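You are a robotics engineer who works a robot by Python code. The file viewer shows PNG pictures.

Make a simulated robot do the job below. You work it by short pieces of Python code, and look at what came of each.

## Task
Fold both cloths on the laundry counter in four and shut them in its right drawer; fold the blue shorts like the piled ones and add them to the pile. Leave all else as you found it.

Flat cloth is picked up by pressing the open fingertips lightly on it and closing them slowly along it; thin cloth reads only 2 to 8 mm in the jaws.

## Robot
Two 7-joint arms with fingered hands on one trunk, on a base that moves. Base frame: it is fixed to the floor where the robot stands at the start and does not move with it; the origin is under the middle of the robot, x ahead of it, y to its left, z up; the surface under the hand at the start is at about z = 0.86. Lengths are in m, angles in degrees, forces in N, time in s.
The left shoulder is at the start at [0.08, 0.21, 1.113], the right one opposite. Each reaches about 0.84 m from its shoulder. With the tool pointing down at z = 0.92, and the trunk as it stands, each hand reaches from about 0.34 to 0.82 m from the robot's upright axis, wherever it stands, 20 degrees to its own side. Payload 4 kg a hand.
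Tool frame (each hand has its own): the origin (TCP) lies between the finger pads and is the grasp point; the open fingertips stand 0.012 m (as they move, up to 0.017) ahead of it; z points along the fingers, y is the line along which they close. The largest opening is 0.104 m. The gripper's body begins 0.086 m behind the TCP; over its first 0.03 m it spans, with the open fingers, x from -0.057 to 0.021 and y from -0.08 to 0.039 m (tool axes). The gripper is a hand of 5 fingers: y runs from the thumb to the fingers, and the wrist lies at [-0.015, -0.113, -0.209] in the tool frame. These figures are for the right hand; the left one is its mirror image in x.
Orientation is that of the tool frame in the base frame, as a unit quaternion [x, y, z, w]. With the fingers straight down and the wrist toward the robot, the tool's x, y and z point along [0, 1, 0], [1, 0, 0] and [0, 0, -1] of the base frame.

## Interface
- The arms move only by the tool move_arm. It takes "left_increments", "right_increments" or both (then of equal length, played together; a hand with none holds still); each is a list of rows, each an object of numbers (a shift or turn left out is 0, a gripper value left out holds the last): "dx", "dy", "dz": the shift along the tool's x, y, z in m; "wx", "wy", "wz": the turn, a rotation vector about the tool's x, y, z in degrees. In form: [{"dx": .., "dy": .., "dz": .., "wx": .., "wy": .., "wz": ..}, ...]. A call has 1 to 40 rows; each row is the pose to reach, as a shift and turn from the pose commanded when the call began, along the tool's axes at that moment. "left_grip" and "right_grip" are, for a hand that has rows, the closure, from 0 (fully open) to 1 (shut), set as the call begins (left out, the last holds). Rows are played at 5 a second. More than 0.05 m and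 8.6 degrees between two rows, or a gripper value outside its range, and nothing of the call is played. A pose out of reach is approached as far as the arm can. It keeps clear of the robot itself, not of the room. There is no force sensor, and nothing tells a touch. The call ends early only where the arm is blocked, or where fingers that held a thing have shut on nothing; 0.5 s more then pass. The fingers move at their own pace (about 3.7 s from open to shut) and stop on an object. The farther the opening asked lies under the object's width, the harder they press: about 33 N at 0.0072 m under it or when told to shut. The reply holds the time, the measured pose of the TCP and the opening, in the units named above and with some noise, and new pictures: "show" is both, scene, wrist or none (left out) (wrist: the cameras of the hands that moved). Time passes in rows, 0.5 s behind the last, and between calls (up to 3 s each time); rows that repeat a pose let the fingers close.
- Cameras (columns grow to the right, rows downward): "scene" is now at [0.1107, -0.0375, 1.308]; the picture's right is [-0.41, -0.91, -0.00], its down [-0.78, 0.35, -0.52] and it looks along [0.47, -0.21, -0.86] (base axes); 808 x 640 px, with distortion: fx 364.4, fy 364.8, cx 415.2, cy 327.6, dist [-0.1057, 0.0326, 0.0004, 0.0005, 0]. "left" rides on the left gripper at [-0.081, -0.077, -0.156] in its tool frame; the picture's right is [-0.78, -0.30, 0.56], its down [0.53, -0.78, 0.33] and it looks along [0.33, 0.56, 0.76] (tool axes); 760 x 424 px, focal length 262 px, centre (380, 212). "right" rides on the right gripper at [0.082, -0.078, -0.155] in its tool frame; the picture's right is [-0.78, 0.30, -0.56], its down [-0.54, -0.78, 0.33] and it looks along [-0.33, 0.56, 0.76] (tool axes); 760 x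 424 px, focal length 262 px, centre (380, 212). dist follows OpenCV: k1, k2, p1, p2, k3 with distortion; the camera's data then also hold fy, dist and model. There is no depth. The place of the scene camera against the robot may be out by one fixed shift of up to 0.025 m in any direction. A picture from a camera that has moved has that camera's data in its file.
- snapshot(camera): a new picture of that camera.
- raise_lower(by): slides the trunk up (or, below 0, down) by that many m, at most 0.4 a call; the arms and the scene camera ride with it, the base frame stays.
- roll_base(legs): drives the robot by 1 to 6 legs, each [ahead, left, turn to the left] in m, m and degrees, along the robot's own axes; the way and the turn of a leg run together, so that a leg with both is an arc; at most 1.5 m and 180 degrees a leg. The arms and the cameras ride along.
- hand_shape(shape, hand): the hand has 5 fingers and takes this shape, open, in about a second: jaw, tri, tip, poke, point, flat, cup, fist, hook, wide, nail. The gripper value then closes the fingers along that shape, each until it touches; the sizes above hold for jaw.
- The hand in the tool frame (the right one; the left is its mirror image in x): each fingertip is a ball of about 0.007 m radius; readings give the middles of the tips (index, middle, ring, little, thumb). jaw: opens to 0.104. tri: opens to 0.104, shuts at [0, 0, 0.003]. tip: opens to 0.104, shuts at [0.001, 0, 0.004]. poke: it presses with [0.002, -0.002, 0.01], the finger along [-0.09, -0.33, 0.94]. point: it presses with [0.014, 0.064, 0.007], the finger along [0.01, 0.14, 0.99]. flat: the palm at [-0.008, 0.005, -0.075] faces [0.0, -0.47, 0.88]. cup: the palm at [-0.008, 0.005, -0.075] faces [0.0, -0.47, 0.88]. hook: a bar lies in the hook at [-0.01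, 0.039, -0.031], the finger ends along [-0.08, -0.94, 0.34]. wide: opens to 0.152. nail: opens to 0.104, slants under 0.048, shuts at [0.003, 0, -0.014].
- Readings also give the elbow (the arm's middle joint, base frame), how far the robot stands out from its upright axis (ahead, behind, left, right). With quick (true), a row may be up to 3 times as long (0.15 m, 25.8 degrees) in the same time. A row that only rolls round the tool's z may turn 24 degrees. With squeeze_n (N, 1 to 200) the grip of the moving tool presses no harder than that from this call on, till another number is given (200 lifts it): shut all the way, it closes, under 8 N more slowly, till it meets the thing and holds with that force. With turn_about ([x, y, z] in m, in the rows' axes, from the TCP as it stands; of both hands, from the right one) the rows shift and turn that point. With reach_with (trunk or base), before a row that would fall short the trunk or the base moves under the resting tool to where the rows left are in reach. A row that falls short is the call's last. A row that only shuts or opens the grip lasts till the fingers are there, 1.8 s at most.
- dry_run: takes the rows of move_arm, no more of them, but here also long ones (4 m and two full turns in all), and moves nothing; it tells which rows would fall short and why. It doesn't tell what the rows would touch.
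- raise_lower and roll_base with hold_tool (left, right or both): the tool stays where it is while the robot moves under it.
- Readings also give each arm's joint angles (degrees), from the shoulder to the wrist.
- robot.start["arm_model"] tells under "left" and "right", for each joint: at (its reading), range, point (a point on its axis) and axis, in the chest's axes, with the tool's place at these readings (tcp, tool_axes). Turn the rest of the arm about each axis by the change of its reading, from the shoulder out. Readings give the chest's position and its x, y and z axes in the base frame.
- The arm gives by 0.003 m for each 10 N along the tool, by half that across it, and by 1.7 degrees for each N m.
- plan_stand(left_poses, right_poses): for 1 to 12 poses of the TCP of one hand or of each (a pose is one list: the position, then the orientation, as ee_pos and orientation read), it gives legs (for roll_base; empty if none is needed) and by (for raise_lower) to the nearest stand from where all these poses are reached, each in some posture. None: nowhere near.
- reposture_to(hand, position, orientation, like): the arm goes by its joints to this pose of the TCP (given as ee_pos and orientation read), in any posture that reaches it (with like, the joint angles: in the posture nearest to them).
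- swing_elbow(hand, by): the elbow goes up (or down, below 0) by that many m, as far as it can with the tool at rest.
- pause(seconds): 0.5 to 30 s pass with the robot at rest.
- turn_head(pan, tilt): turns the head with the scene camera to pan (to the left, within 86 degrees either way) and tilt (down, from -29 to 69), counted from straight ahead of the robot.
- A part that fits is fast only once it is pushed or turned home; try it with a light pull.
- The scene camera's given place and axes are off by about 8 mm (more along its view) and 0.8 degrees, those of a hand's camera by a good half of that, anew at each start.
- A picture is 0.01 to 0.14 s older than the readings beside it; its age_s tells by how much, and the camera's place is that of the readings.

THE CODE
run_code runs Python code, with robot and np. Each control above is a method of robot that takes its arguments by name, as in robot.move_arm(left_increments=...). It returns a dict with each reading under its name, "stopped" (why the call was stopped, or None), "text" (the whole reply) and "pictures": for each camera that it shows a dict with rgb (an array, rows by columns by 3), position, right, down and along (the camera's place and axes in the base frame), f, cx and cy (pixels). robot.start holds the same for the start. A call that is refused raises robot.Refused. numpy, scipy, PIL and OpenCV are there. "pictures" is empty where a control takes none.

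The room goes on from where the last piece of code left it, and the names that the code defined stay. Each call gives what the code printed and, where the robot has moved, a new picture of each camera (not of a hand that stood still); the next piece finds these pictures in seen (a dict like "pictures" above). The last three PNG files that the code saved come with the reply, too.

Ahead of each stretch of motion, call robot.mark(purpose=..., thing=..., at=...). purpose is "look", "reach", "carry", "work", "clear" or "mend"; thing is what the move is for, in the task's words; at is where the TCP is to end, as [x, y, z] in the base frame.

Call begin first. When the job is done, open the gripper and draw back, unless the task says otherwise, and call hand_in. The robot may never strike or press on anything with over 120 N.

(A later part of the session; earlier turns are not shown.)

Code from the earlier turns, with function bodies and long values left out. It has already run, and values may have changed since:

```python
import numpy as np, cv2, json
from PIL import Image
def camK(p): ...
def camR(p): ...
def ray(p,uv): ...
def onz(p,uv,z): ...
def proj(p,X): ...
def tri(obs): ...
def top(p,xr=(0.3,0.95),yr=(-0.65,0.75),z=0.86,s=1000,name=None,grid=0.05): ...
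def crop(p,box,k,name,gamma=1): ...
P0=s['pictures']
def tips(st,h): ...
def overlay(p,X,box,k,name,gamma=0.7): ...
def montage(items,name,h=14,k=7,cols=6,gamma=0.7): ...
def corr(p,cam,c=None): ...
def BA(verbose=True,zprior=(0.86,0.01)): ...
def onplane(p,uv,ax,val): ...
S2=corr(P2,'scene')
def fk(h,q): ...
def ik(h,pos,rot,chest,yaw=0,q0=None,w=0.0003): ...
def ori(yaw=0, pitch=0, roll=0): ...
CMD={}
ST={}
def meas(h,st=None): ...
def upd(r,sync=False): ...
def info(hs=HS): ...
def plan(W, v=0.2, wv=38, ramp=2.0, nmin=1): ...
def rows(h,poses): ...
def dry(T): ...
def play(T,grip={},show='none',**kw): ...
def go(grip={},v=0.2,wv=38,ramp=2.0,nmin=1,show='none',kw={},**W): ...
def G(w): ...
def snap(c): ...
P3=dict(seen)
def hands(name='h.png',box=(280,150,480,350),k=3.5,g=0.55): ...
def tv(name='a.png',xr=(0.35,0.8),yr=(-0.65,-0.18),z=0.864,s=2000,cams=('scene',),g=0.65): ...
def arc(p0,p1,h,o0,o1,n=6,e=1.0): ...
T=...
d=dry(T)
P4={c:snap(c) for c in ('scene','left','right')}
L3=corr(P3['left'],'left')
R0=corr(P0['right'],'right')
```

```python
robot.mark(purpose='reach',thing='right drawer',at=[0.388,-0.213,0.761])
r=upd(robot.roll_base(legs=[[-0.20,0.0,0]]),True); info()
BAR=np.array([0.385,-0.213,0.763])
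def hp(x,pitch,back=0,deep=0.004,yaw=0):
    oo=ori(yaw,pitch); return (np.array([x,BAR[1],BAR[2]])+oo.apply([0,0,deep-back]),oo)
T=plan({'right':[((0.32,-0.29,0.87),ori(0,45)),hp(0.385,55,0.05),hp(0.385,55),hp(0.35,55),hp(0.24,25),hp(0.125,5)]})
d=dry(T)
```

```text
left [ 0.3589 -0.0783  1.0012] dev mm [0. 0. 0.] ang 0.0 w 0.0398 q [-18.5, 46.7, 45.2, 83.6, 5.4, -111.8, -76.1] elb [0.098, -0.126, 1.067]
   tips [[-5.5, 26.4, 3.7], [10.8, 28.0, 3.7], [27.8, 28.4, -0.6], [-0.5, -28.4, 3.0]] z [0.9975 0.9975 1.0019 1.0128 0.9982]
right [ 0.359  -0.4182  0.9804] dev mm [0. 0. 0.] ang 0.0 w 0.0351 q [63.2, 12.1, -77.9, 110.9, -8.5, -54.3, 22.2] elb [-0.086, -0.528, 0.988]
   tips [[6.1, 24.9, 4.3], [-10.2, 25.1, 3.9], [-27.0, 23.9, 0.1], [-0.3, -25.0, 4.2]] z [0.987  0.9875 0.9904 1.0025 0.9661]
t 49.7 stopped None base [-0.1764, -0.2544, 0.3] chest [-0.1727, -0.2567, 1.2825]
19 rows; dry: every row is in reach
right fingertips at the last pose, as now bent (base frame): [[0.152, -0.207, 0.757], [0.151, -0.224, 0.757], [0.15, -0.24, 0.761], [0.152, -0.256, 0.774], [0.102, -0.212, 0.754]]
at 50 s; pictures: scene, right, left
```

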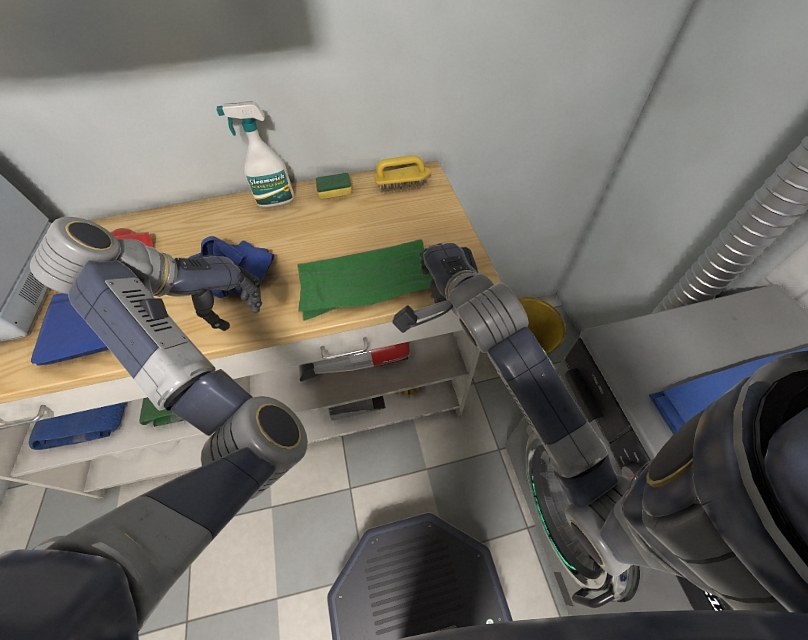

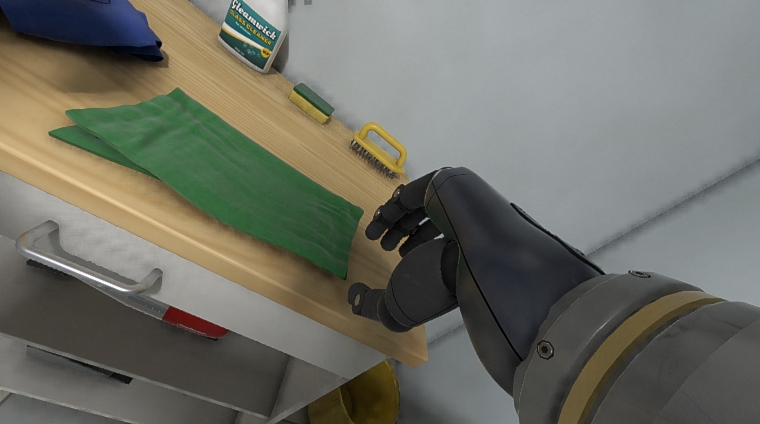

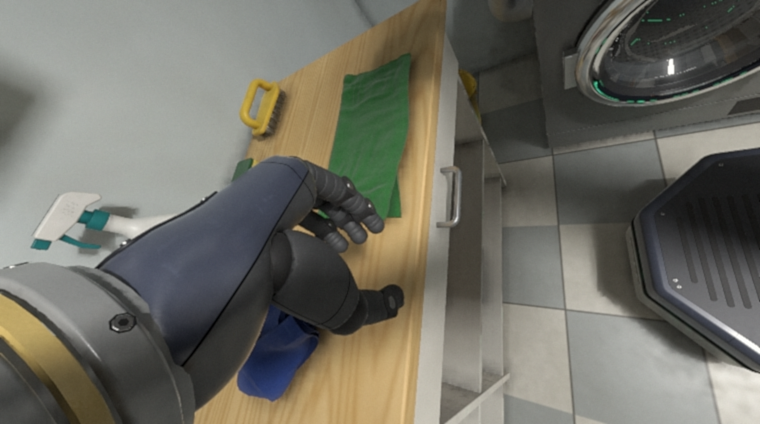

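```python
P5={c:snap(c) for c in ('scene','left','right')}
HP=np.array([[0.385,-0.19,0.763],[0.385,-0.268,0.763],[0.4165,-0.179,0.763],[0.4165,-0.279,0.763]])
a=overlay(P5['right'],HP,(0,190,180,330),3,None);b=overlay(P5['left'],HP,(400,130,580,270),3,None)
Image.fromarray(np.hstack([a,b])).save('a.png')
r=go(right=[((0.32,-0.29,0.87),ori(0,45)),hp(0.385,55,0.05)],grip={'right':G(0.03)},v=0.18); info(['right'])
overlay(snap('right'),HP,(230,100,530,400),3,'b.png')
```

```text
right [ 0.3484 -0.2122  0.7895] dev mm [1.1 0.8 0.1] ang 0.2 w 0.0304 q [-23.3, 21.6, -56.5, 34.2, -87.2, -70.6, 135.2] elb [0.004, -0.442, 0.999]
   tips [[5.7, 22.1, 4.2], [-10.6, 22.1, 3.9], [-27.2, 22.7, -1.0], [-0.1, -22.2, 3.6]] z [0.8052 0.8054 0.8086 0.8159 0.7692]
t 53.7 stopped None base [-0.1763, -0.2544, 0.3] chest [-0.172, -0.2562, 1.2822]
at 54 s; pictures: scene, right, a.png, b.png
```

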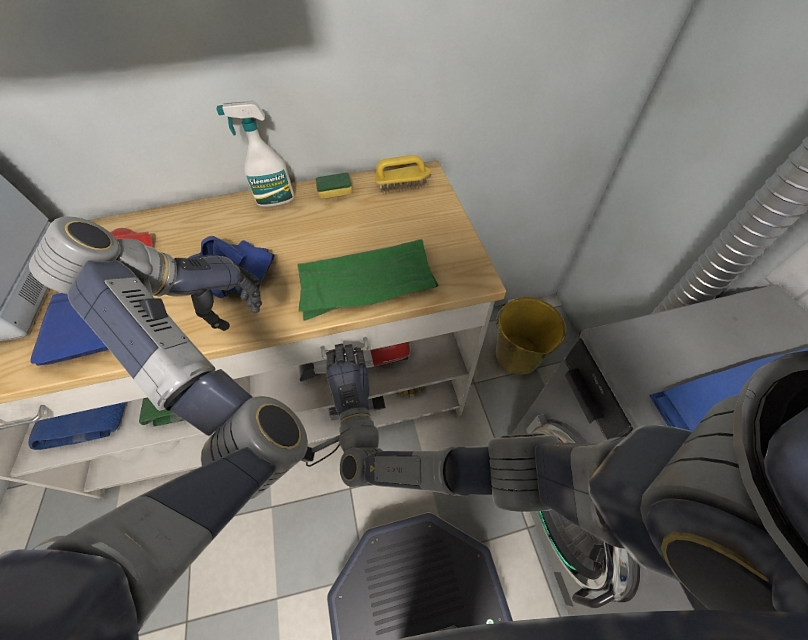

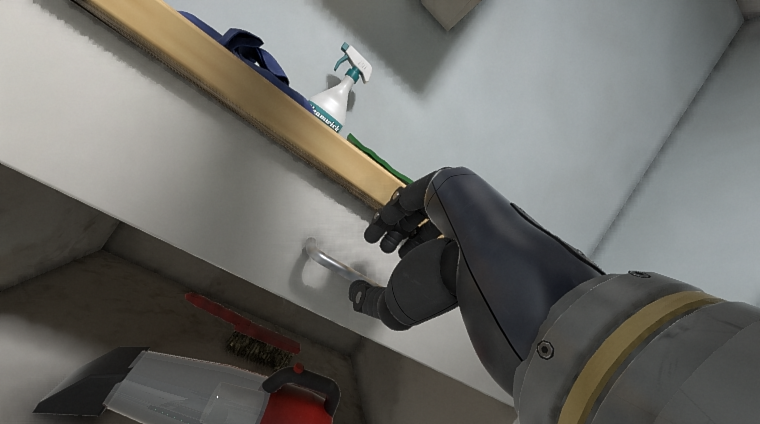

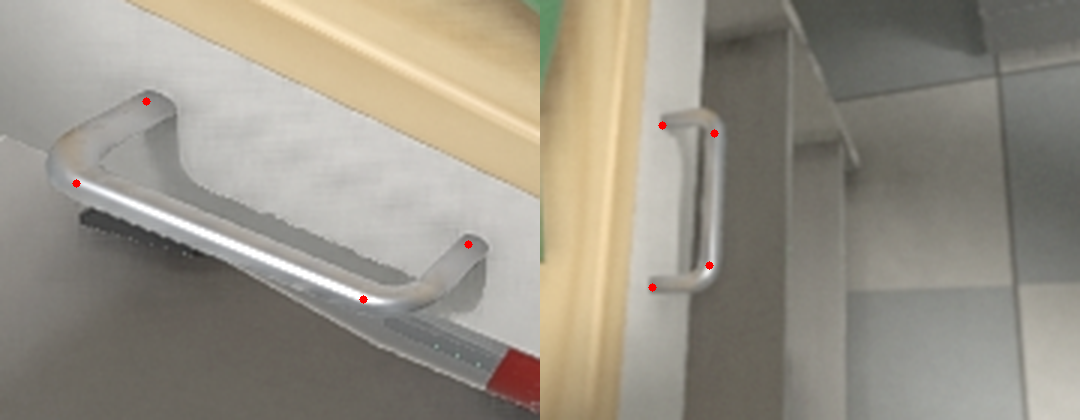

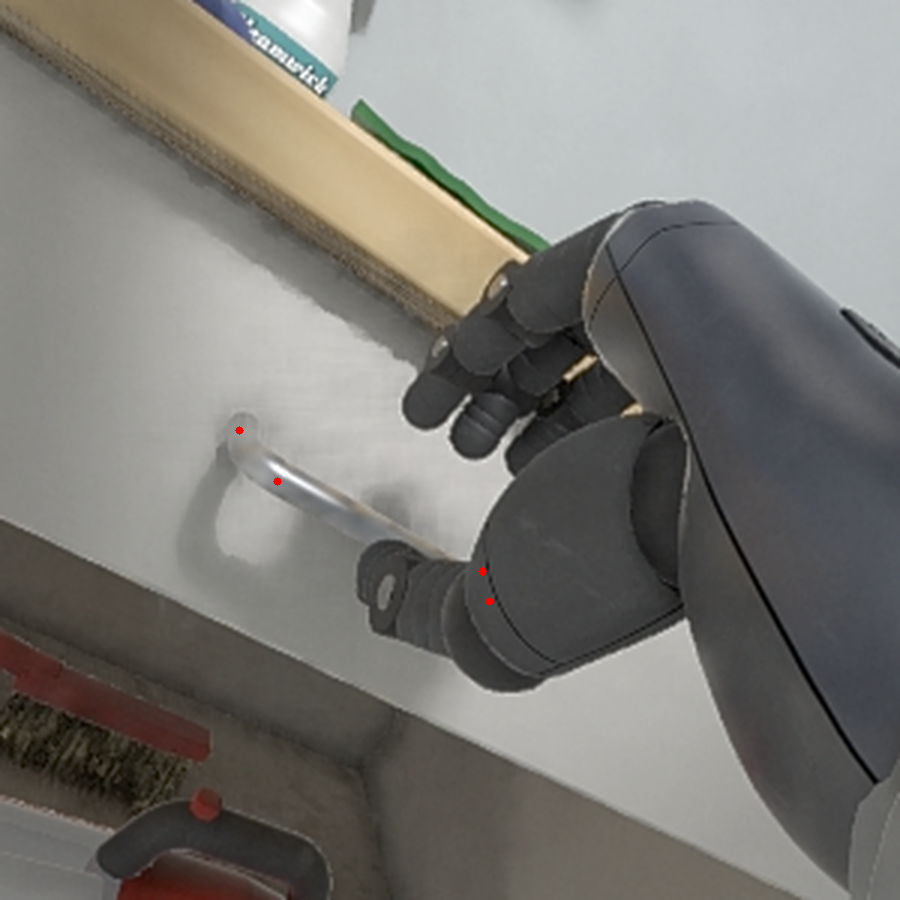

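```python
BAR[2]=0.764
r=go(right=[hp(0.384,55)],v=0.07); info(['right'])
if not r['stopped']:
    r=play({'right':[CMD['right']]*5},grip={'right':1}); info(['right'])
```

```text
right [ 0.3873 -0.2131  0.7617] dev mm [ 0.  -0.1 -0. ] ang 0.2 w 0.0304 q [-41.6, 33.5, -52.7, 3.7, -80.0, -68.1, 152.7] elb [0.032, -0.375, 1.025]
   tips [[5.7, 22.1, 4.2], [-10.6, 22.1, 3.9], [-27.2, 22.7, -1.0], [-0.1, -22.2, 3.6]] z [0.7774 0.7776 0.7809 0.7884 0.7414]
t 55.5 stopped None base [-0.1763, -0.2544, 0.3] chest [-0.1717, -0.256, 1.2822]
right [ 0.3889 -0.2131  0.7604] dev mm [ 1.6 -0.1 -1.3] ang 1.0 w 0.0 q [-41.9, 33.7, -52.7, 3.1, -80.0, -67.9, 152.2] elb [0.032, -0.374, 1.026]
   tips [[6.1, 4.3, 4.3], [-12.8, 0.8, 2.6], [-26.9, 6.1, -0.1], [0.1, -6.9, 1.7]] z [0.7613 0.7598 0.7659 0.7728 0.7538]
t 57.7 stopped None base [-0.1762, -0.2544, 0.3] chest [-0.1702, -0.2555, 1.2821]
at 58 s; pictures: scene, right
```

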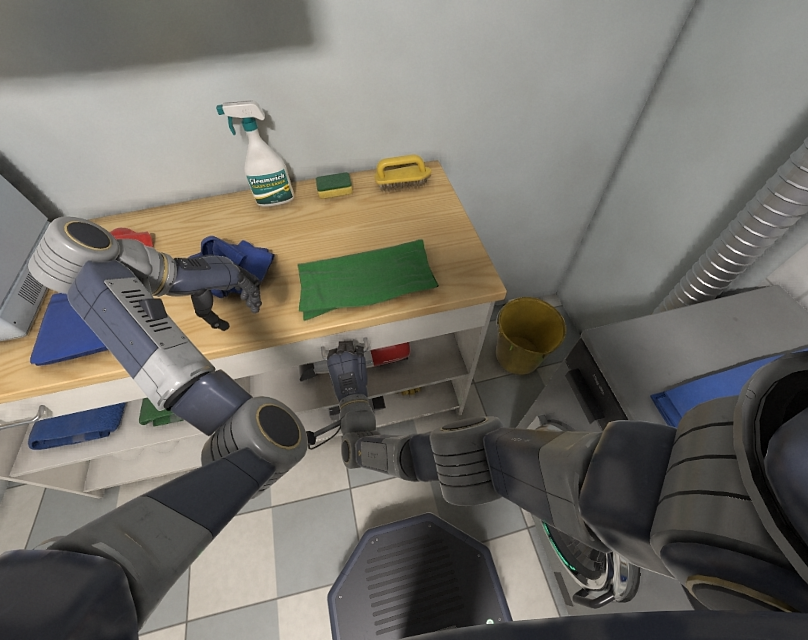

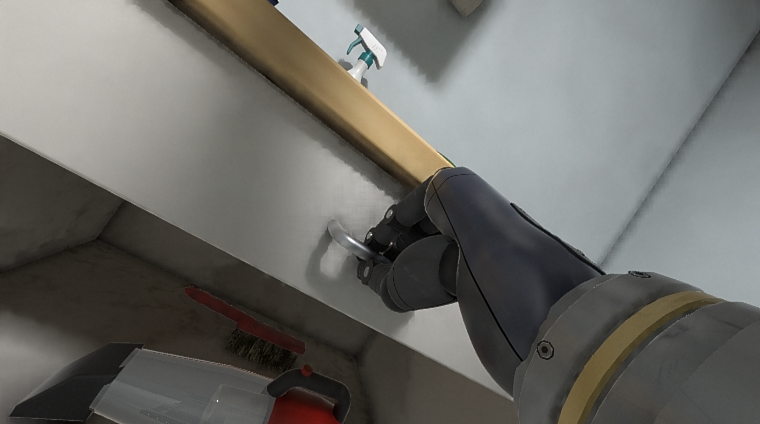

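```python
robot.mark(purpose='work',thing='right drawer',at=[0.125,-0.213,0.76])
r=go(right=[hp(0.325,52)],v=0.07); info(['right'])
```

```text
right [ 0.33   -0.2125  0.7601] dev mm [ 1.8  0.5 -1.4] ang 1.2 w 0.0 q [-28.3, 21.4, -55.3, 29.9, -83.8, -71.0, 136.6] elb [-0.0, -0.434, 0.999]
   tips [[5.2, 4.0, 3.8], [-12.8, 0.8, 2.6], [-26.9, 6.1, -0.1], [0.1, -6.9, 1.7]] z [0.7608 0.7594 0.7656 0.773  0.7536]
t 59.5 stopped None base [-0.1763, -0.2544, 0.3] chest [-0.1708, -0.2556, 1.2821]
at 60 s; pictures: scene, right
```

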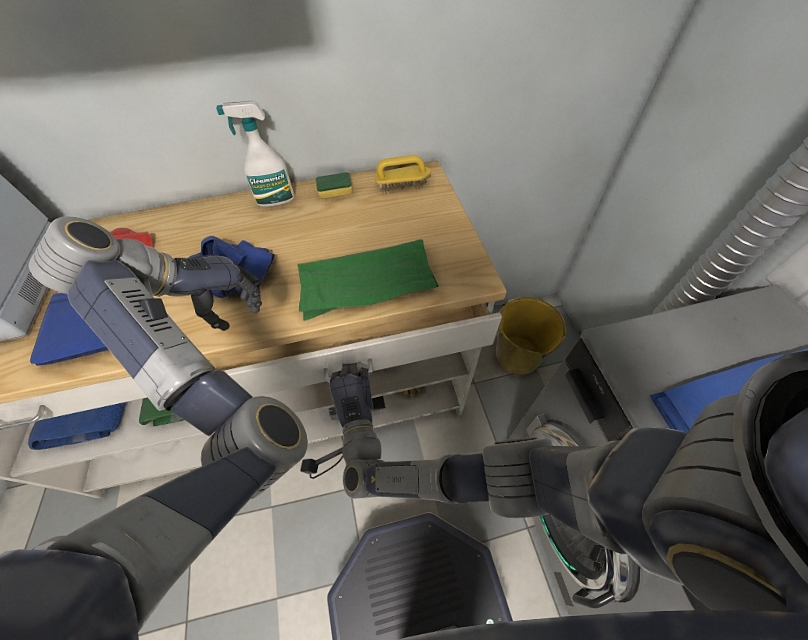

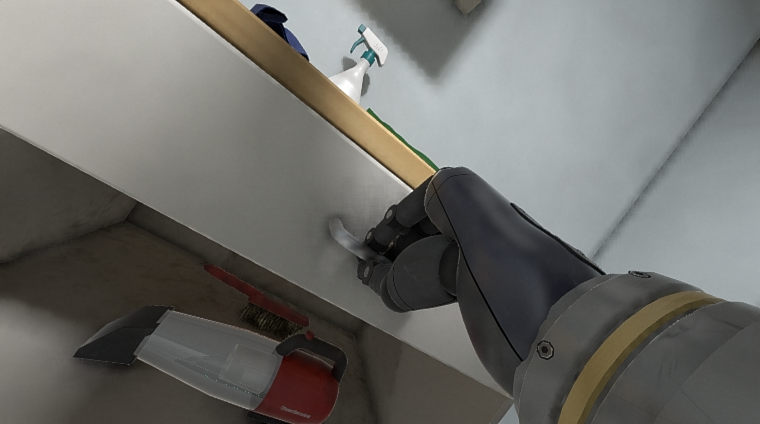

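```python
T=plan({'right':[hp(0.24,32),hp(0.135,24)]},v=0.10)
d=dry(T)
if 'every row is in reach' in d['text']:
    r=play(T); info(['right'])
```

```text
12 rows; dry: every row is in reach
right fingertips at the last pose, as now bent (base frame): [[0.143, -0.207, 0.758], [0.14, -0.225, 0.758], [0.143, -0.239, 0.763], [0.138, -0.255, 0.774], [0.132, -0.212, 0.756]]
right [ 0.1386 -0.212   0.7575] dev mm [ 2.   1.  -2.8] ang 1.4 w 0.0 q [-15.1, -9.2, -53.7, 75.1, -74.9, -64.8, 98.7] elb [-0.148, -0.498, 0.988]
   tips [[6.6, 1.4, 3.3], [-11.0, 0.4, 3.0], [-27.7, 4.0, 0.0], [0.7, -7.8, 2.1]] z [0.7549 0.7552 0.7598 0.771  0.7524]
t 62.3 stopped None base [-0.1763, -0.2544, 0.3] chest [-0.1716, -0.2556, 1.2821]
at 62 s; pictures: scene, right
```

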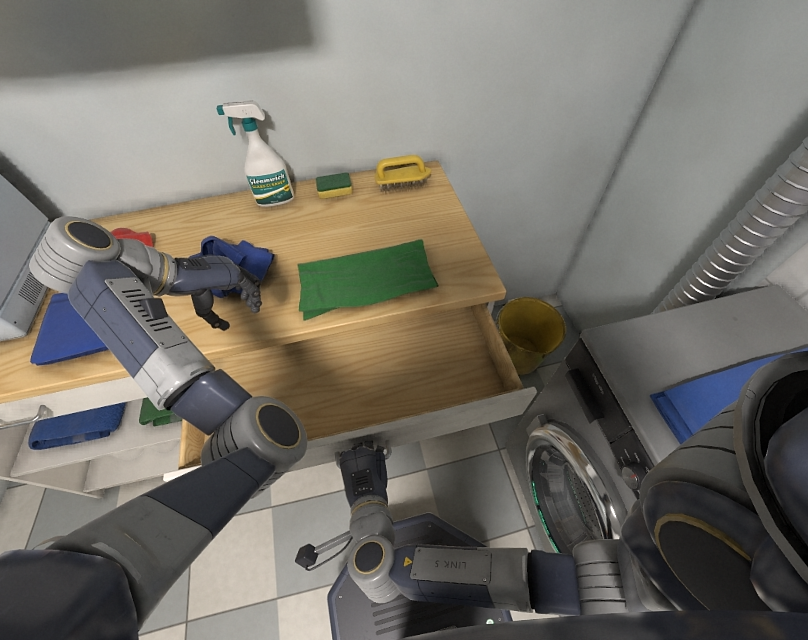

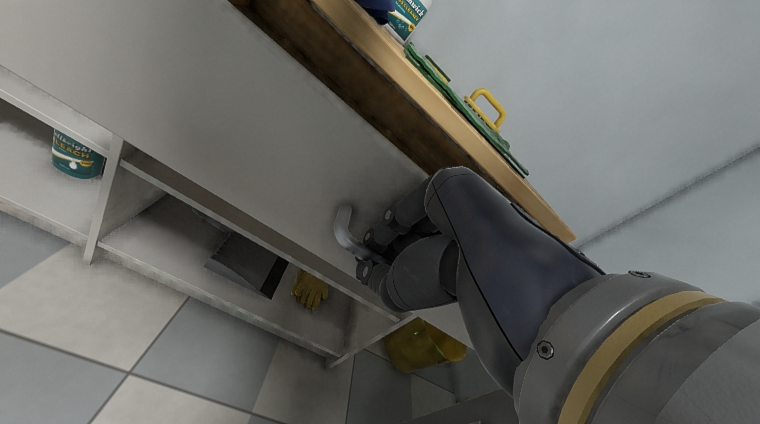

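```python
robot.mark(purpose='clear',thing='right drawer',at=[0.30,-0.38,0.98])
r=play({'right':[CMD['right']]*3},grip={'right':G(0.022)})
T=plan({'right':[hp(0.134,24,0.035),((0.118,-0.24,0.87),ori(15,15)),((0.2,-0.32,0.95),ori(50,10)),((0.36,-0.36,0.985),ori(85,10))],
 'left':[CMD['left'],((0.35,-0.09,1.0),ori(-62,2)),((0.33,-0.14,0.99),ori(-72,8)),((0.30,-0.22,0.985),ori(-85,14))]},v=0.18)
d=dry(T)
if 'every row is in reach' in d['text']:
    r=play(T); info()
```

```text
15 rows; dry: every row is in reach
left fingertips at the last pose, as now bent (base frame): [[0.296, -0.248, 0.988], [0.313, -0.247, 0.988], [0.33, -0.245, 0.992], [0.345, -0.241, 1.004], [0.298, -0.194, 0.975]]
right fingertips at the last pose, as now bent (base frame): [[0.356, -0.341, 0.984], [0.373, -0.338, 0.984], [0.39, -0.344, 0.989], [0.404, -0.346, 1.001], [0.359, -0.378, 0.979]]
left [ 0.2995 -0.2207  0.9848] dev mm [-0.5 -0.7 -0.2] ang 0.3 w 0.0398 q [-35.0, 39.0, 50.0, 85.9, 24.4, -114.0, -82.6] elb [0.042, -0.161, 1.041]
   tips [[-5.5, 26.4, 3.7], [10.8, 28.0, 3.7], [27.8, 28.4, -0.6], [-0.5, -28.4, 3.0]] z [0.9877 0.988  0.9923 1.003  0.975 ]
right [ 0.3597 -0.3604  0.9854] dev mm [-0.3 -0.4  0.4] ang 0.2 w 0.0223 q [-6.9, 43.1, 21.4, 70.0, 35.1, -110.4, -80.9] elb [0.094, -0.436, 1.05]
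   tips [[5.6, 17.5, 4.3], [-10.3, 19.3, 4.3], [-28.6, 18.7, 1.3], [0.4, -18.9, 3.1]] z [0.9842 0.9845 0.9874 1.0006 0.979 ]
t 67.7 stopped None base [-0.1763, -0.2544, 0.3] chest [-0.1715, -0.257, 1.2822]
at 68 s; pictures: scene, right, left
```

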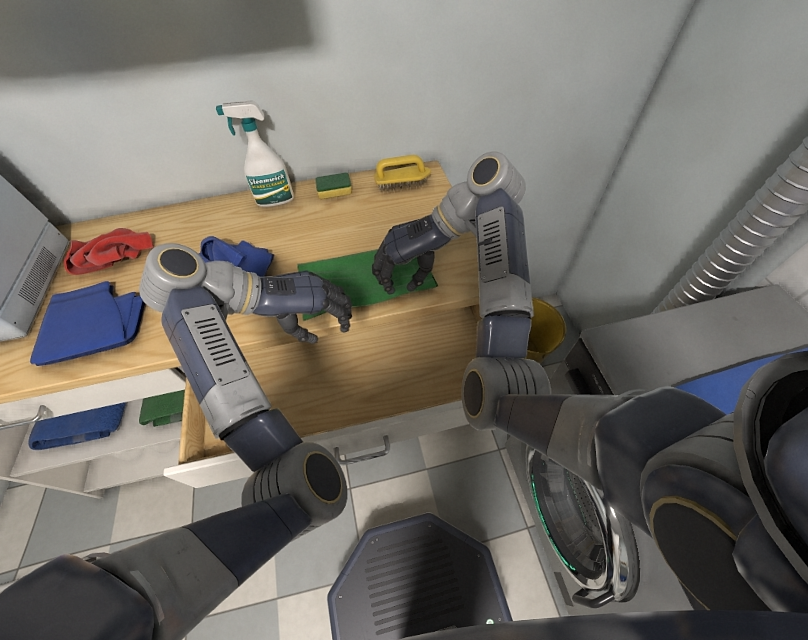

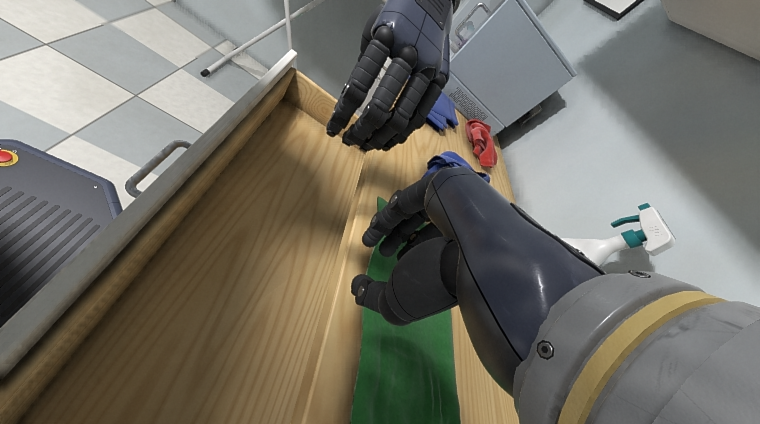

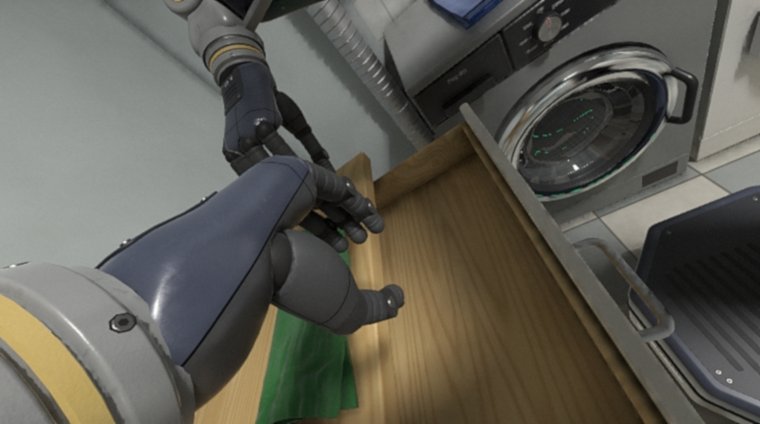

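```python
P6={c:snap(c) for c in ('scene','left','right')}
print('free', [onz(P6['left'],(759,v),0.76) for v in (150,280,400)],onz(P6['scene'],(430,615),0.76))
crop(P6['left'],(340,80,600,280),4.5,'a.png',0.5); crop(P6['right'],(180,20,400,200),5,'b.png',0.5); crop(P6['scene'],(150,290,560,500),3,'c.png',0.5)
```

```text
free [array([-0.0153, -0.3031,  0.76  ]), array([ 0.0721, -0.1967,  0.76  ]), array([ 0.1315, -0.1243,  0.76  ])] [-0.1344 -0.2815  0.76  ]
at 68 s; pictures: a.png, b.png, c.png
```

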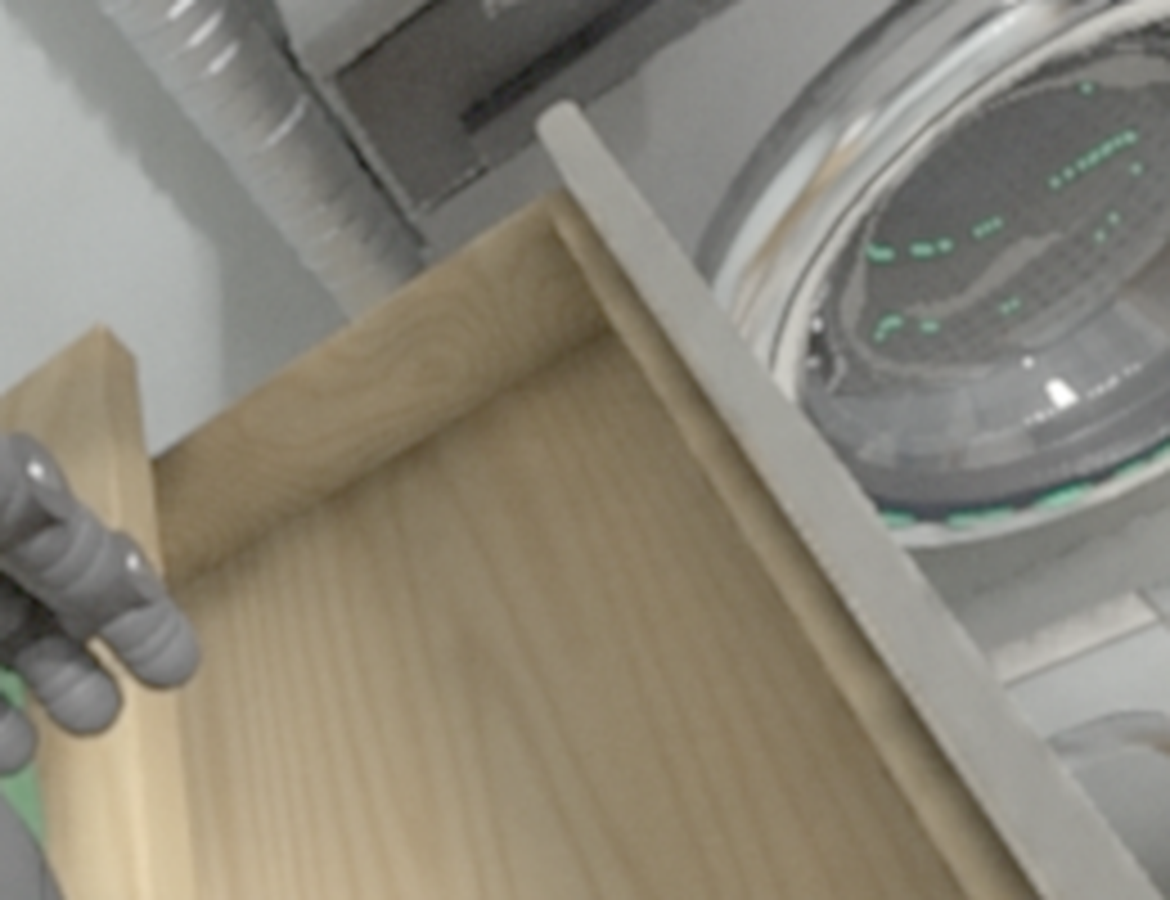

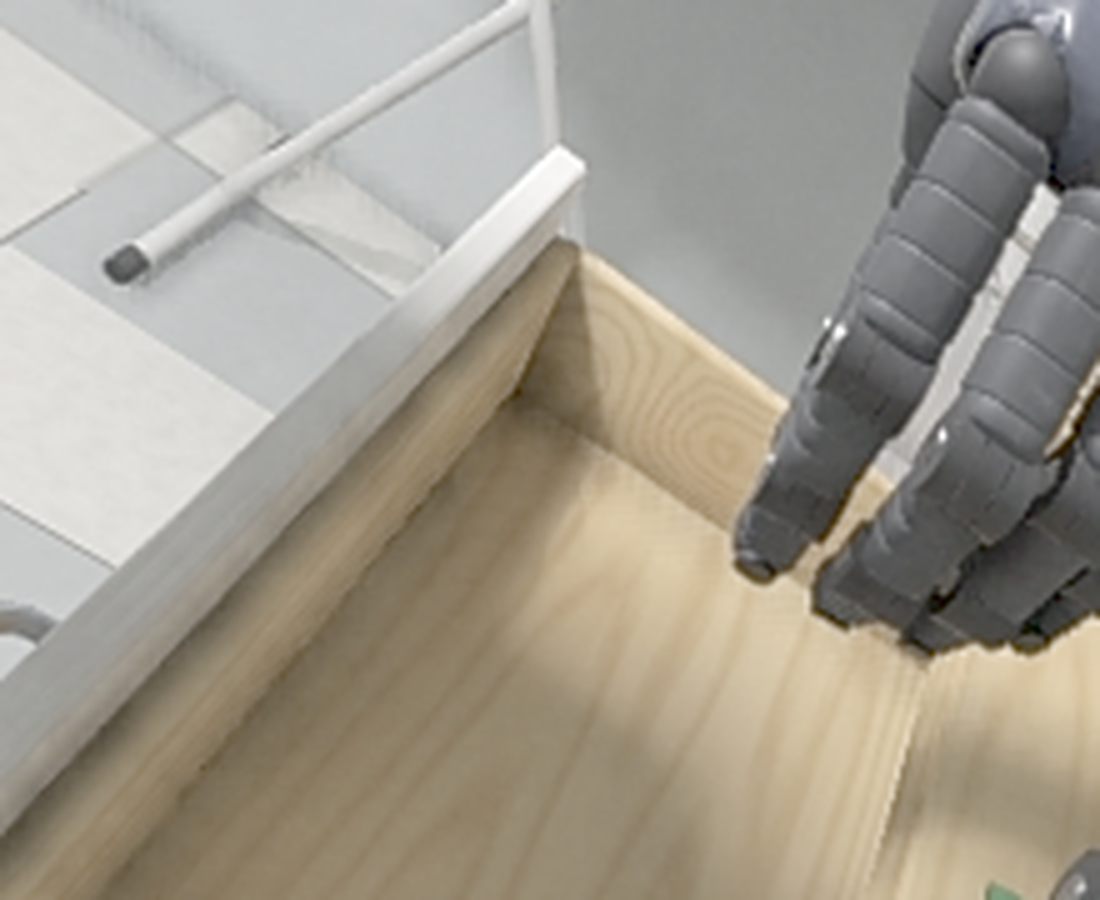

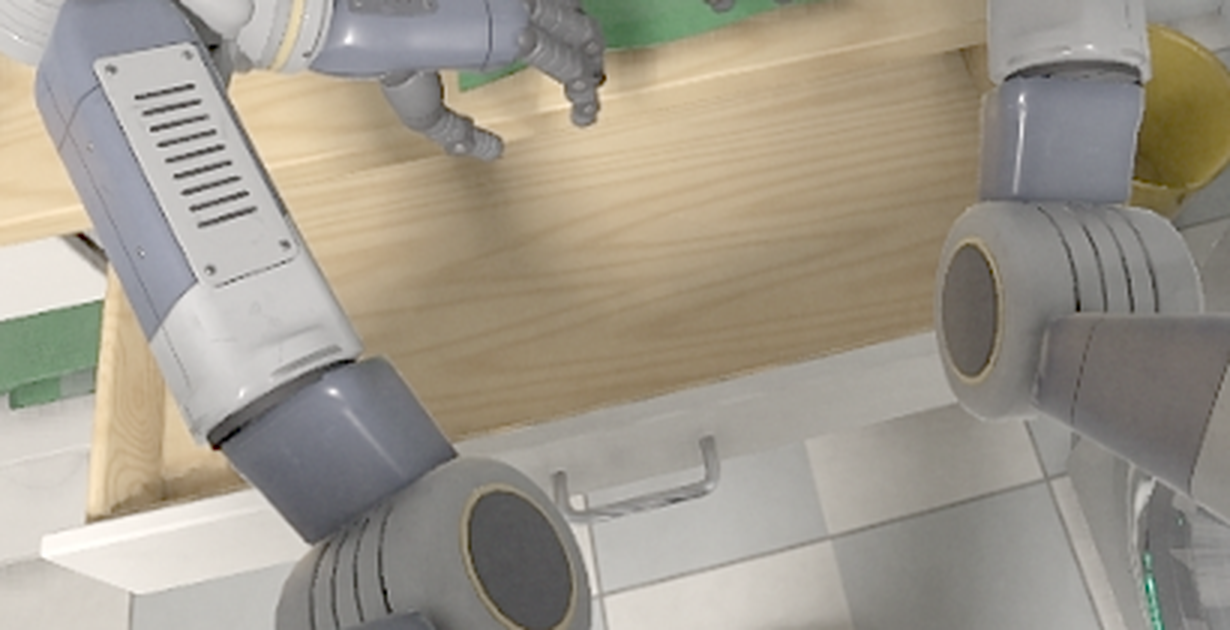

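```python
def cp(box,k,xy): return (box[0]+xy[0]/k-0.5,box[1]+xy[1]/k-0.5)
bl=(340,80);br=(180,20);bs=(150,290)
print('front top left',tri([(P6['right'],cp(br,5,(560,146))),(P6['scene'],cp(bs,3,(42,550)))]))
print('box top left',tri([(P6['right'],cp(br,5,(580,250))),(P6['scene'],cp(bs,3,(100,516)))]))
print('handle',onz(P6['scene'],[cp(bs,3,(560,474)),cp(bs,3,(640,505))],0.764))
# floor edge along the left wall: line x-parallel seen by two cameras
from scipy.optimize import brentq
for z in (0.70,0.71,0.72,0.73,0.74):
    print(z,'R',onz(P6['right'],[cp(br,5,(515,395)),cp(br,5,(730,530)),cp(br,5,(205,768))],z)[:,:2].tolist(),'S',onz(P6['scene'],[cp(bs,3,(165,490)),cp(bs,3,(165,400))],z)[:,:2].round(4).tolist(),'L',onz(P6['left'],[cp(bl,4.5,(610,328)),cp(bl,4.5,(190,580))],z)[:,:2].round(4).tolist())
for z in (0.79,0.8,0.81): print(z,onz(P6['left'],[cp(bl,4.5,(552,222)),cp(bl,4.5,(965,895))],z),onz(P6['right'],[cp(br,5,(575,262))],z))
```

```text
front top left (array([0.1816, 0.1266, 0.8261]), [0.0019448824909487343, 0.0019448824909487456])
box top left (array([0.2056, 0.1069, 0.8028]), [0.0002922883393167773, 0.00029228833931686907])
handle [[ 0.1768 -0.1774  0.764 ]
 [ 0.1441 -0.225   0.764 ]]
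0.7 R [[0.2042015619227714, 0.13740071693104677], [0.3222875621705093, 0.14790993572624195], [0.20135828472868095, -0.14583562406495637]] S [[0.2533, 0.1171], [0.324, 0.1199]] L [[0.2026, -0.5912], [0.4624, -0.5944]]
0.71 R [[0.2057996747269158, 0.12360405326524321], [0.32114647179193057, 0.13386949307299417], [0.20302235212458963, -0.15306214491034575]] S [[0.2494, 0.1121], [0.3192, 0.1149]] L [[0.2028, -0.5798], [0.4563, -0.5828]]
0.72 R [[0.2073977875310602, 0.10980738959943964], [0.3200053814133519, 0.1198290504197464], [0.20468641952049835, -0.1602886657557352]] S [[0.2454, 0.1071], [0.3143, 0.1098]] L [[0.2031, -0.5683], [0.4502, -0.5712]]
0.73 R [[0.20899590033520463, 0.09601072593363597], [0.31886429103477315, 0.10578860776649851], [0.20635048691640703, -0.16751518660112452]] S [[0.2415, 0.1021], [0.3095, 0.1047]] L [[0.2033, -0.5568], [0.4441, -0.5597]]
0.74 R [[0.21059401313934906, 0.0822140622678324], [0.3177232006561944, 0.09174816511325062], [0.20801455431231575, -0.1747417074465139]] S [[0.2375, 0.097], [0.3046, 0.0997]] L [[0.2035, -0.5453], [0.438, -0.5481]]
0.79 [[ 0.2016 -0.5668  0.79  ]
 [ 0.205  -0.2434  0.79  ]] [0.2047 0.1187 0.79  ]
0.8 [[ 0.2019 -0.5529  0.8   ]
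 [ 0.2051 -0.2395  0.8   ]] [0.2067 0.1018 0.8   ]
0.81 [[ 0.2022 -0.539   0.81  ]
 [ 0.2053 -0.2356  0.81  ]] [0.2087 0.0849 0.81  ]
at 68 s; pictures: none, as the robot has not moved
```

```python
robot.mark(purpose='work',thing='right drawer',at=[0.168,-0.2,0.791])
oL=ori(-90,2)
T=plan({'left':[((0.25,-0.21,0.87),ori(-88,6)),((0.235,-0.21,0.797),oL),((0.215,-0.21,0.791),oL),((0.168,-0.21,0.791),oL)]},v=[0.18,0.15,0.07,0.06])
d=dry(T)
if 'every row is in reach' in d['text']:
    r=play(T); info(['left'])
    S=snap('scene'); top(S,z=0.764,xr=(0.0,0.45),yr=(-0.65,0.2),name='a.png',s=1500)
```

```text
14 rows; dry: every row is in reach
left fingertips at the last pose, as now bent (base frame): [[0.162, -0.237, 0.788], [0.179, -0.238, 0.788], [0.196, -0.238, 0.792], [0.211, -0.239, 0.804], [0.168, -0.182, 0.787]]
left [ 0.1702 -0.2096  0.7914] dev mm [2.2 0.4 0.4] ang 0.5 w 0.0398 q [-57.4, -0.3, 48.5, 89.2, 39.0, -83.1, -83.7] elb [-0.116, -0.042, 0.983]
   tips [[-5.5, 26.4, 3.7], [10.8, 28.0, 3.7], [27.8, 28.4, -0.6], [-0.5, -28.4, 3.0]] z [0.7886 0.7888 0.7932 0.8042 0.7874]
t 70.9 stopped None base [-0.1763, -0.2544, 0.3] chest [-0.1715, -0.2567, 1.2825]
at 71 s; pictures: scene, left, a.png
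```

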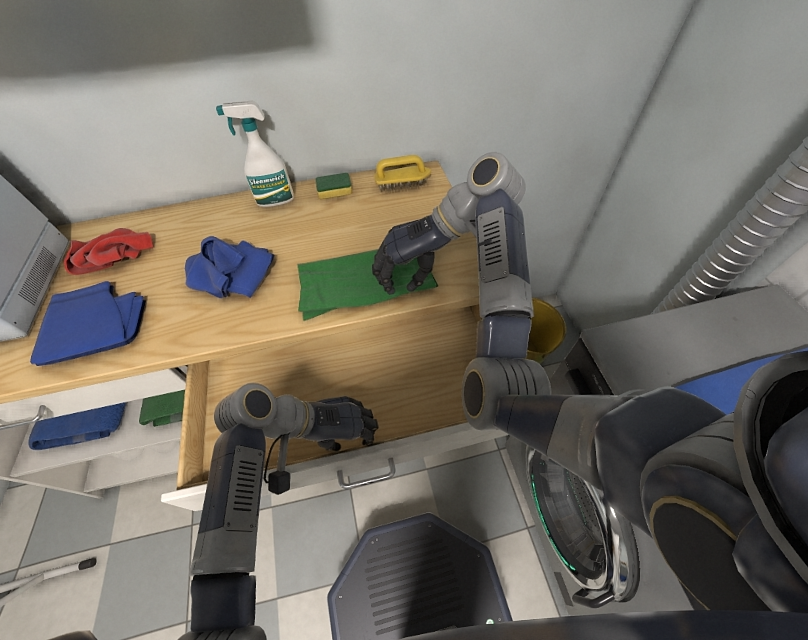

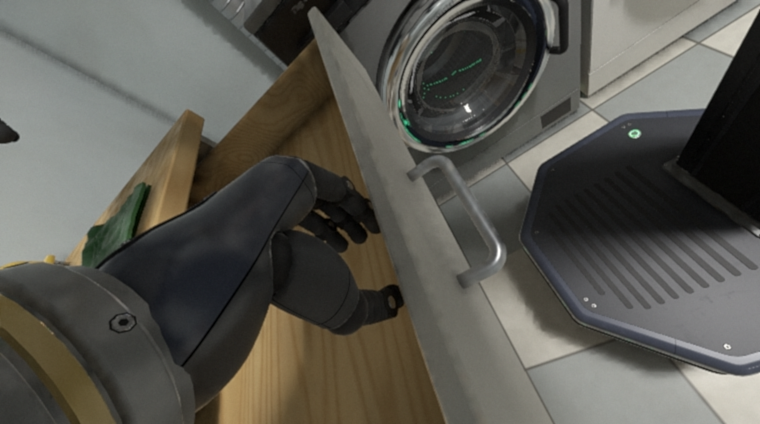

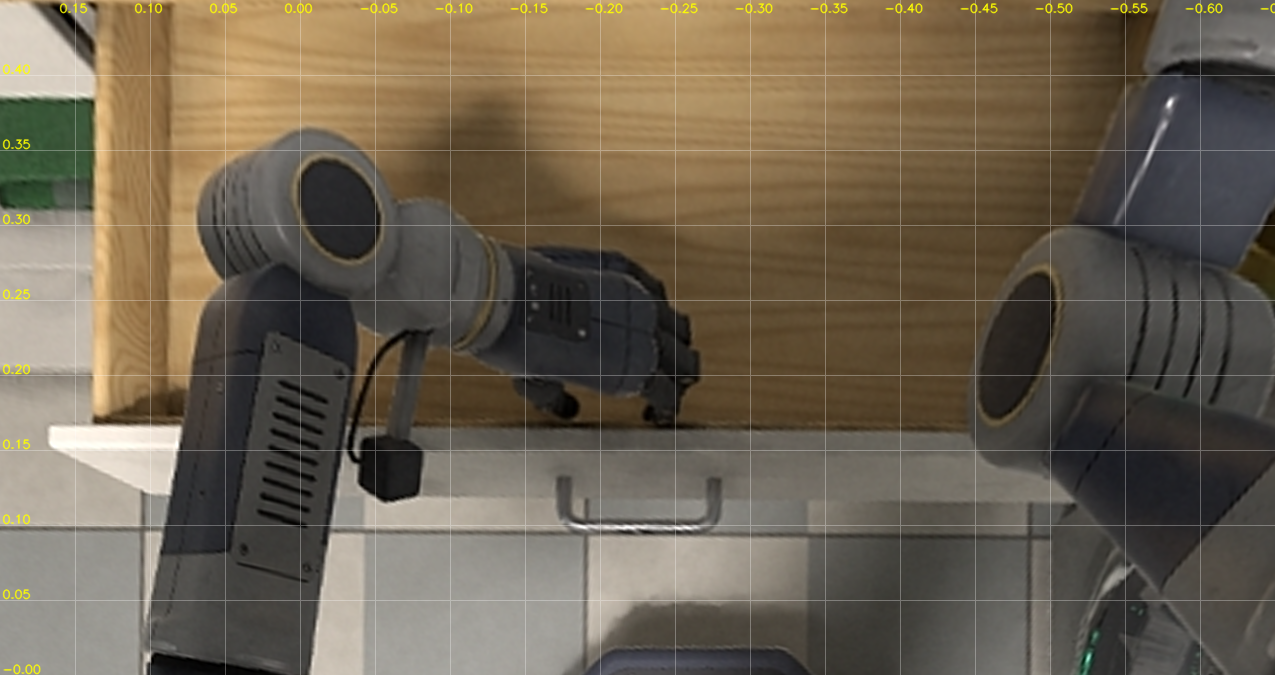

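```python
robot.mark(purpose='reach',thing='green cloth',at=[0.468,-0.31,0.874])
r=go(left=[((0.185,-0.21,0.83),oL),((0.29,-0.235,0.94),ori(-90,10))],grip={'left':G(0.046)},v=0.18)
r=upd(robot.roll_base(legs=[[0.165,-0.03,0]]),True); info()
tv(yr=(-0.55,-0.08))
T=plan({'left':[((0.464,-0.295,0.915),ori(-90,4)),((0.468,-0.31,0.888),ori(-90,1))],'right':[((0.56,-0.33,0.925),ori(90,4)),((0.568,-0.31,0.888),ori(90,0))]},v=0.12)
d=dry(T)
```

```text
left [ 0.4568 -0.2639  0.94  ] dev mm [0. 0. 0.] ang 0.0 w 0.0468 q [-37.1, 35.5, 47.5, 81.6, 22.7, -109.3, -86.9] elb [0.192, -0.185, 1.031]
   tips [[-6.0, 29.7, 4.0], [11.2, 29.8, 3.8], [28.4, 30.2, 0.8], [-0.2, -30.8, 3.0]] z [0.9411 0.9413 0.9444 0.9575 0.9318]
right [ 0.5265 -0.3894  0.9847] dev mm [0. 0. 0.] ang 0.0 w 0.0223 q [-6.9, 43.0, 21.4, 70.1, 35.0, -110.3, -80.9] elb [0.26, -0.465, 1.05]
   tips [[5.6, 17.5, 4.3], [-10.3, 19.3, 4.3], [-28.6, 18.7, 1.3], [0.4, -18.9, 3.1]] z [0.9835 0.9839 0.9867 1.     0.9783]
t 75.3 stopped None base [-0.0093, -0.2834, 0.1] chest [-0.005, -0.2863, 1.2826]
8 rows; dry: every row is in reach
left fingertips at the last pose, as now bent (base frame): [[0.462, -0.34, 0.885], [0.479, -0.34, 0.885], [0.496, -0.341, 0.889], [0.511, -0.342, 0.901], [0.468, -0.279, 0.885]]
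right fingertips at the last pose, as now bent (base frame): [[0.562, -0.291, 0.885], [0.579, -0.29, 0.885], [0.596, -0.291, 0.888], [0.61, -0.29, 0.901], [0.568, -0.328, 0.886]]
at 75 s; pictures: scene, right, left, a.png
```

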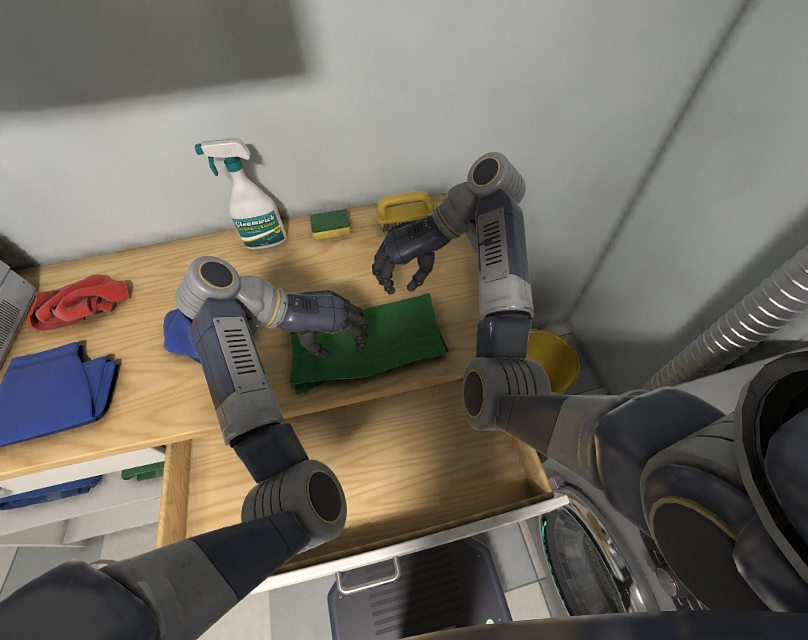

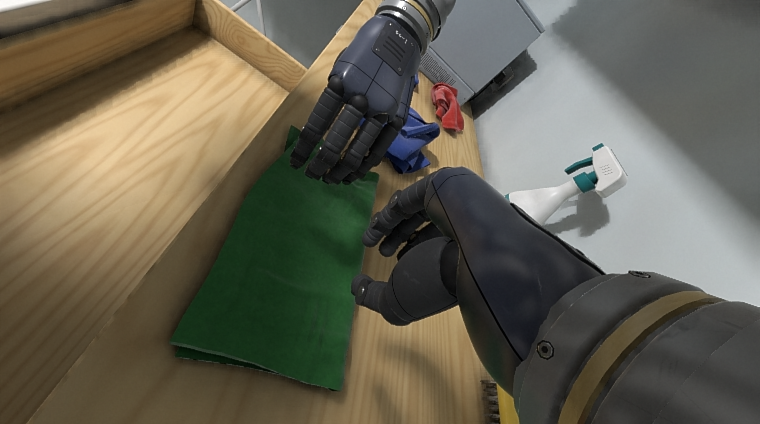

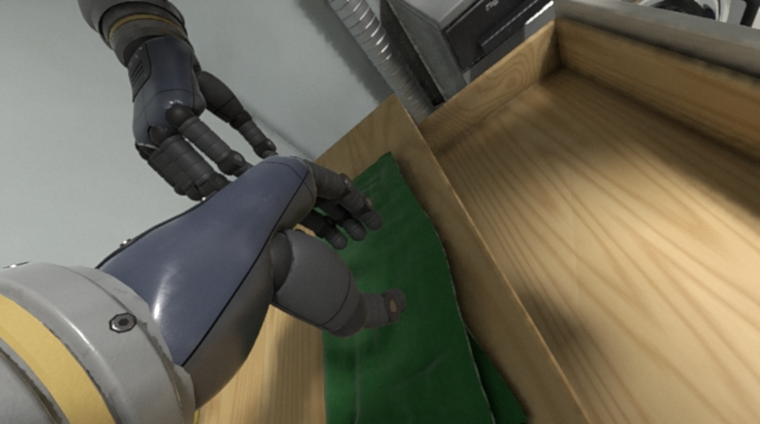

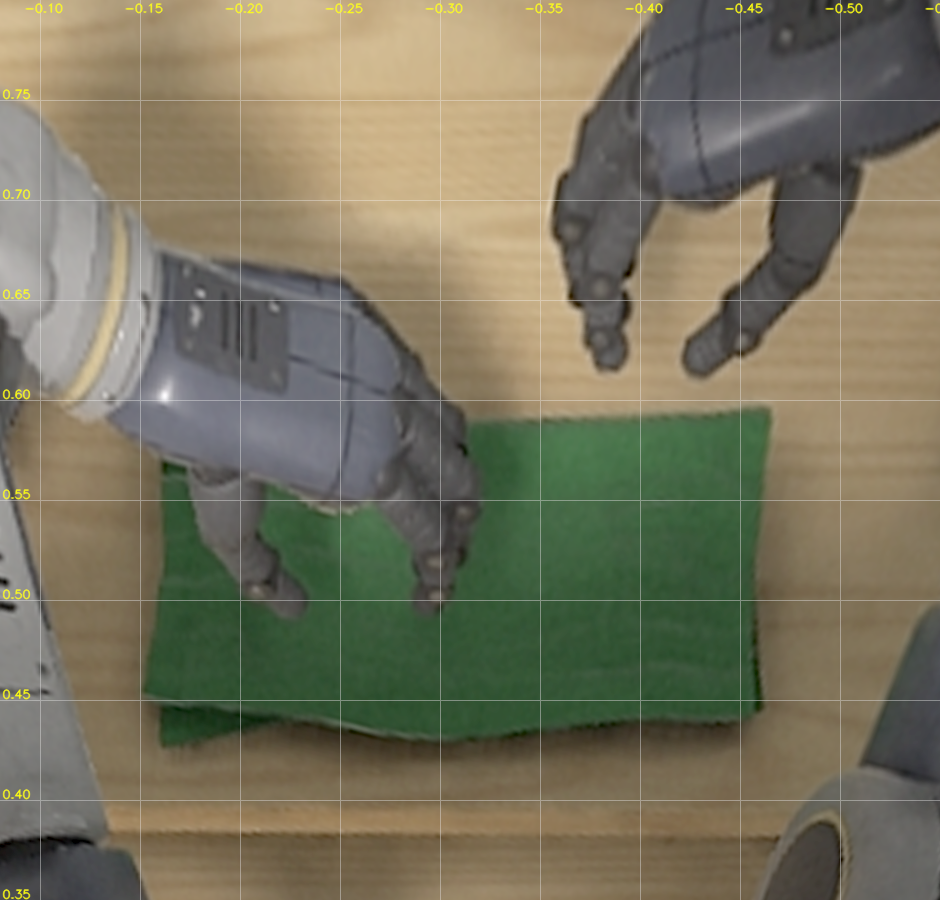

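```python
T=plan({'left':[((0.458,-0.275,0.93),ori(-90,7)),((0.467,-0.309,0.895),ori(-90,1)),((0.467,-0.309,0.8735),ori(-90,1))],'right':[((0.562,-0.365,0.955),ori(88,6)),((0.569,-0.311,0.895),ori(90,0.5)),((0.569,-0.311,0.8735),ori(90,0.5))]},v=[0.13,0.13,0.04])
d=dry(T)
if 'every row is in reach' in d['text']:
    r=play(T,grip={'right':G(0.046)}); info()
```

```text
11 rows; dry: every row is in reach
left fingertips at the last pose, as now bent (base frame): [[0.461, -0.339, 0.87], [0.478, -0.339, 0.87], [0.495, -0.34, 0.874], [0.51, -0.341, 0.886], [0.467, -0.278, 0.87]]
right fingertips at the last pose, as now bent (base frame): [[0.563, -0.292, 0.87], [0.58, -0.291, 0.87], [0.597, -0.291, 0.873], [0.611, -0.291, 0.886], [0.569, -0.329, 0.871]]
left [ 0.4666 -0.3095  0.8767] dev mm [-0.4 -0.5  3.2] ang 0.2 w 0.0458 q [-40.8, 35.3, 41.6, 69.7, 15.5, -94.4, -84.3] elb [0.184, -0.191, 1.029]
   tips [[-6.0, 29.7, 4.0], [11.2, 29.8, 3.8], [28.4, 30.2, 0.8], [-0.2, -30.8, 3.0]] z [0.8733 0.8735 0.8766 0.8896 0.8731]
right [ 0.5691 -0.3108  0.8757] dev mm [0.1 0.2 2.2] ang 0.4 w 0.0452 q [-12.4, 49.5, 13.3, 39.7, 27.5, -85.8, -87.7] elb [0.281, -0.444, 1.073]
   tips [[6.2, 29.9, 3.9], [-11.3, 28.4, 3.2], [-28.4, 29.5, 0.1], [0.2, -31.5, 3.4]] z [0.8721 0.8729 0.8761 0.8889 0.872 ]
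t 77.9 stopped None base [-0.0094, -0.2835, 0.1] chest [-0.007, -0.2861, 1.2827]
at 78 s; pictures: scene, right, left
```

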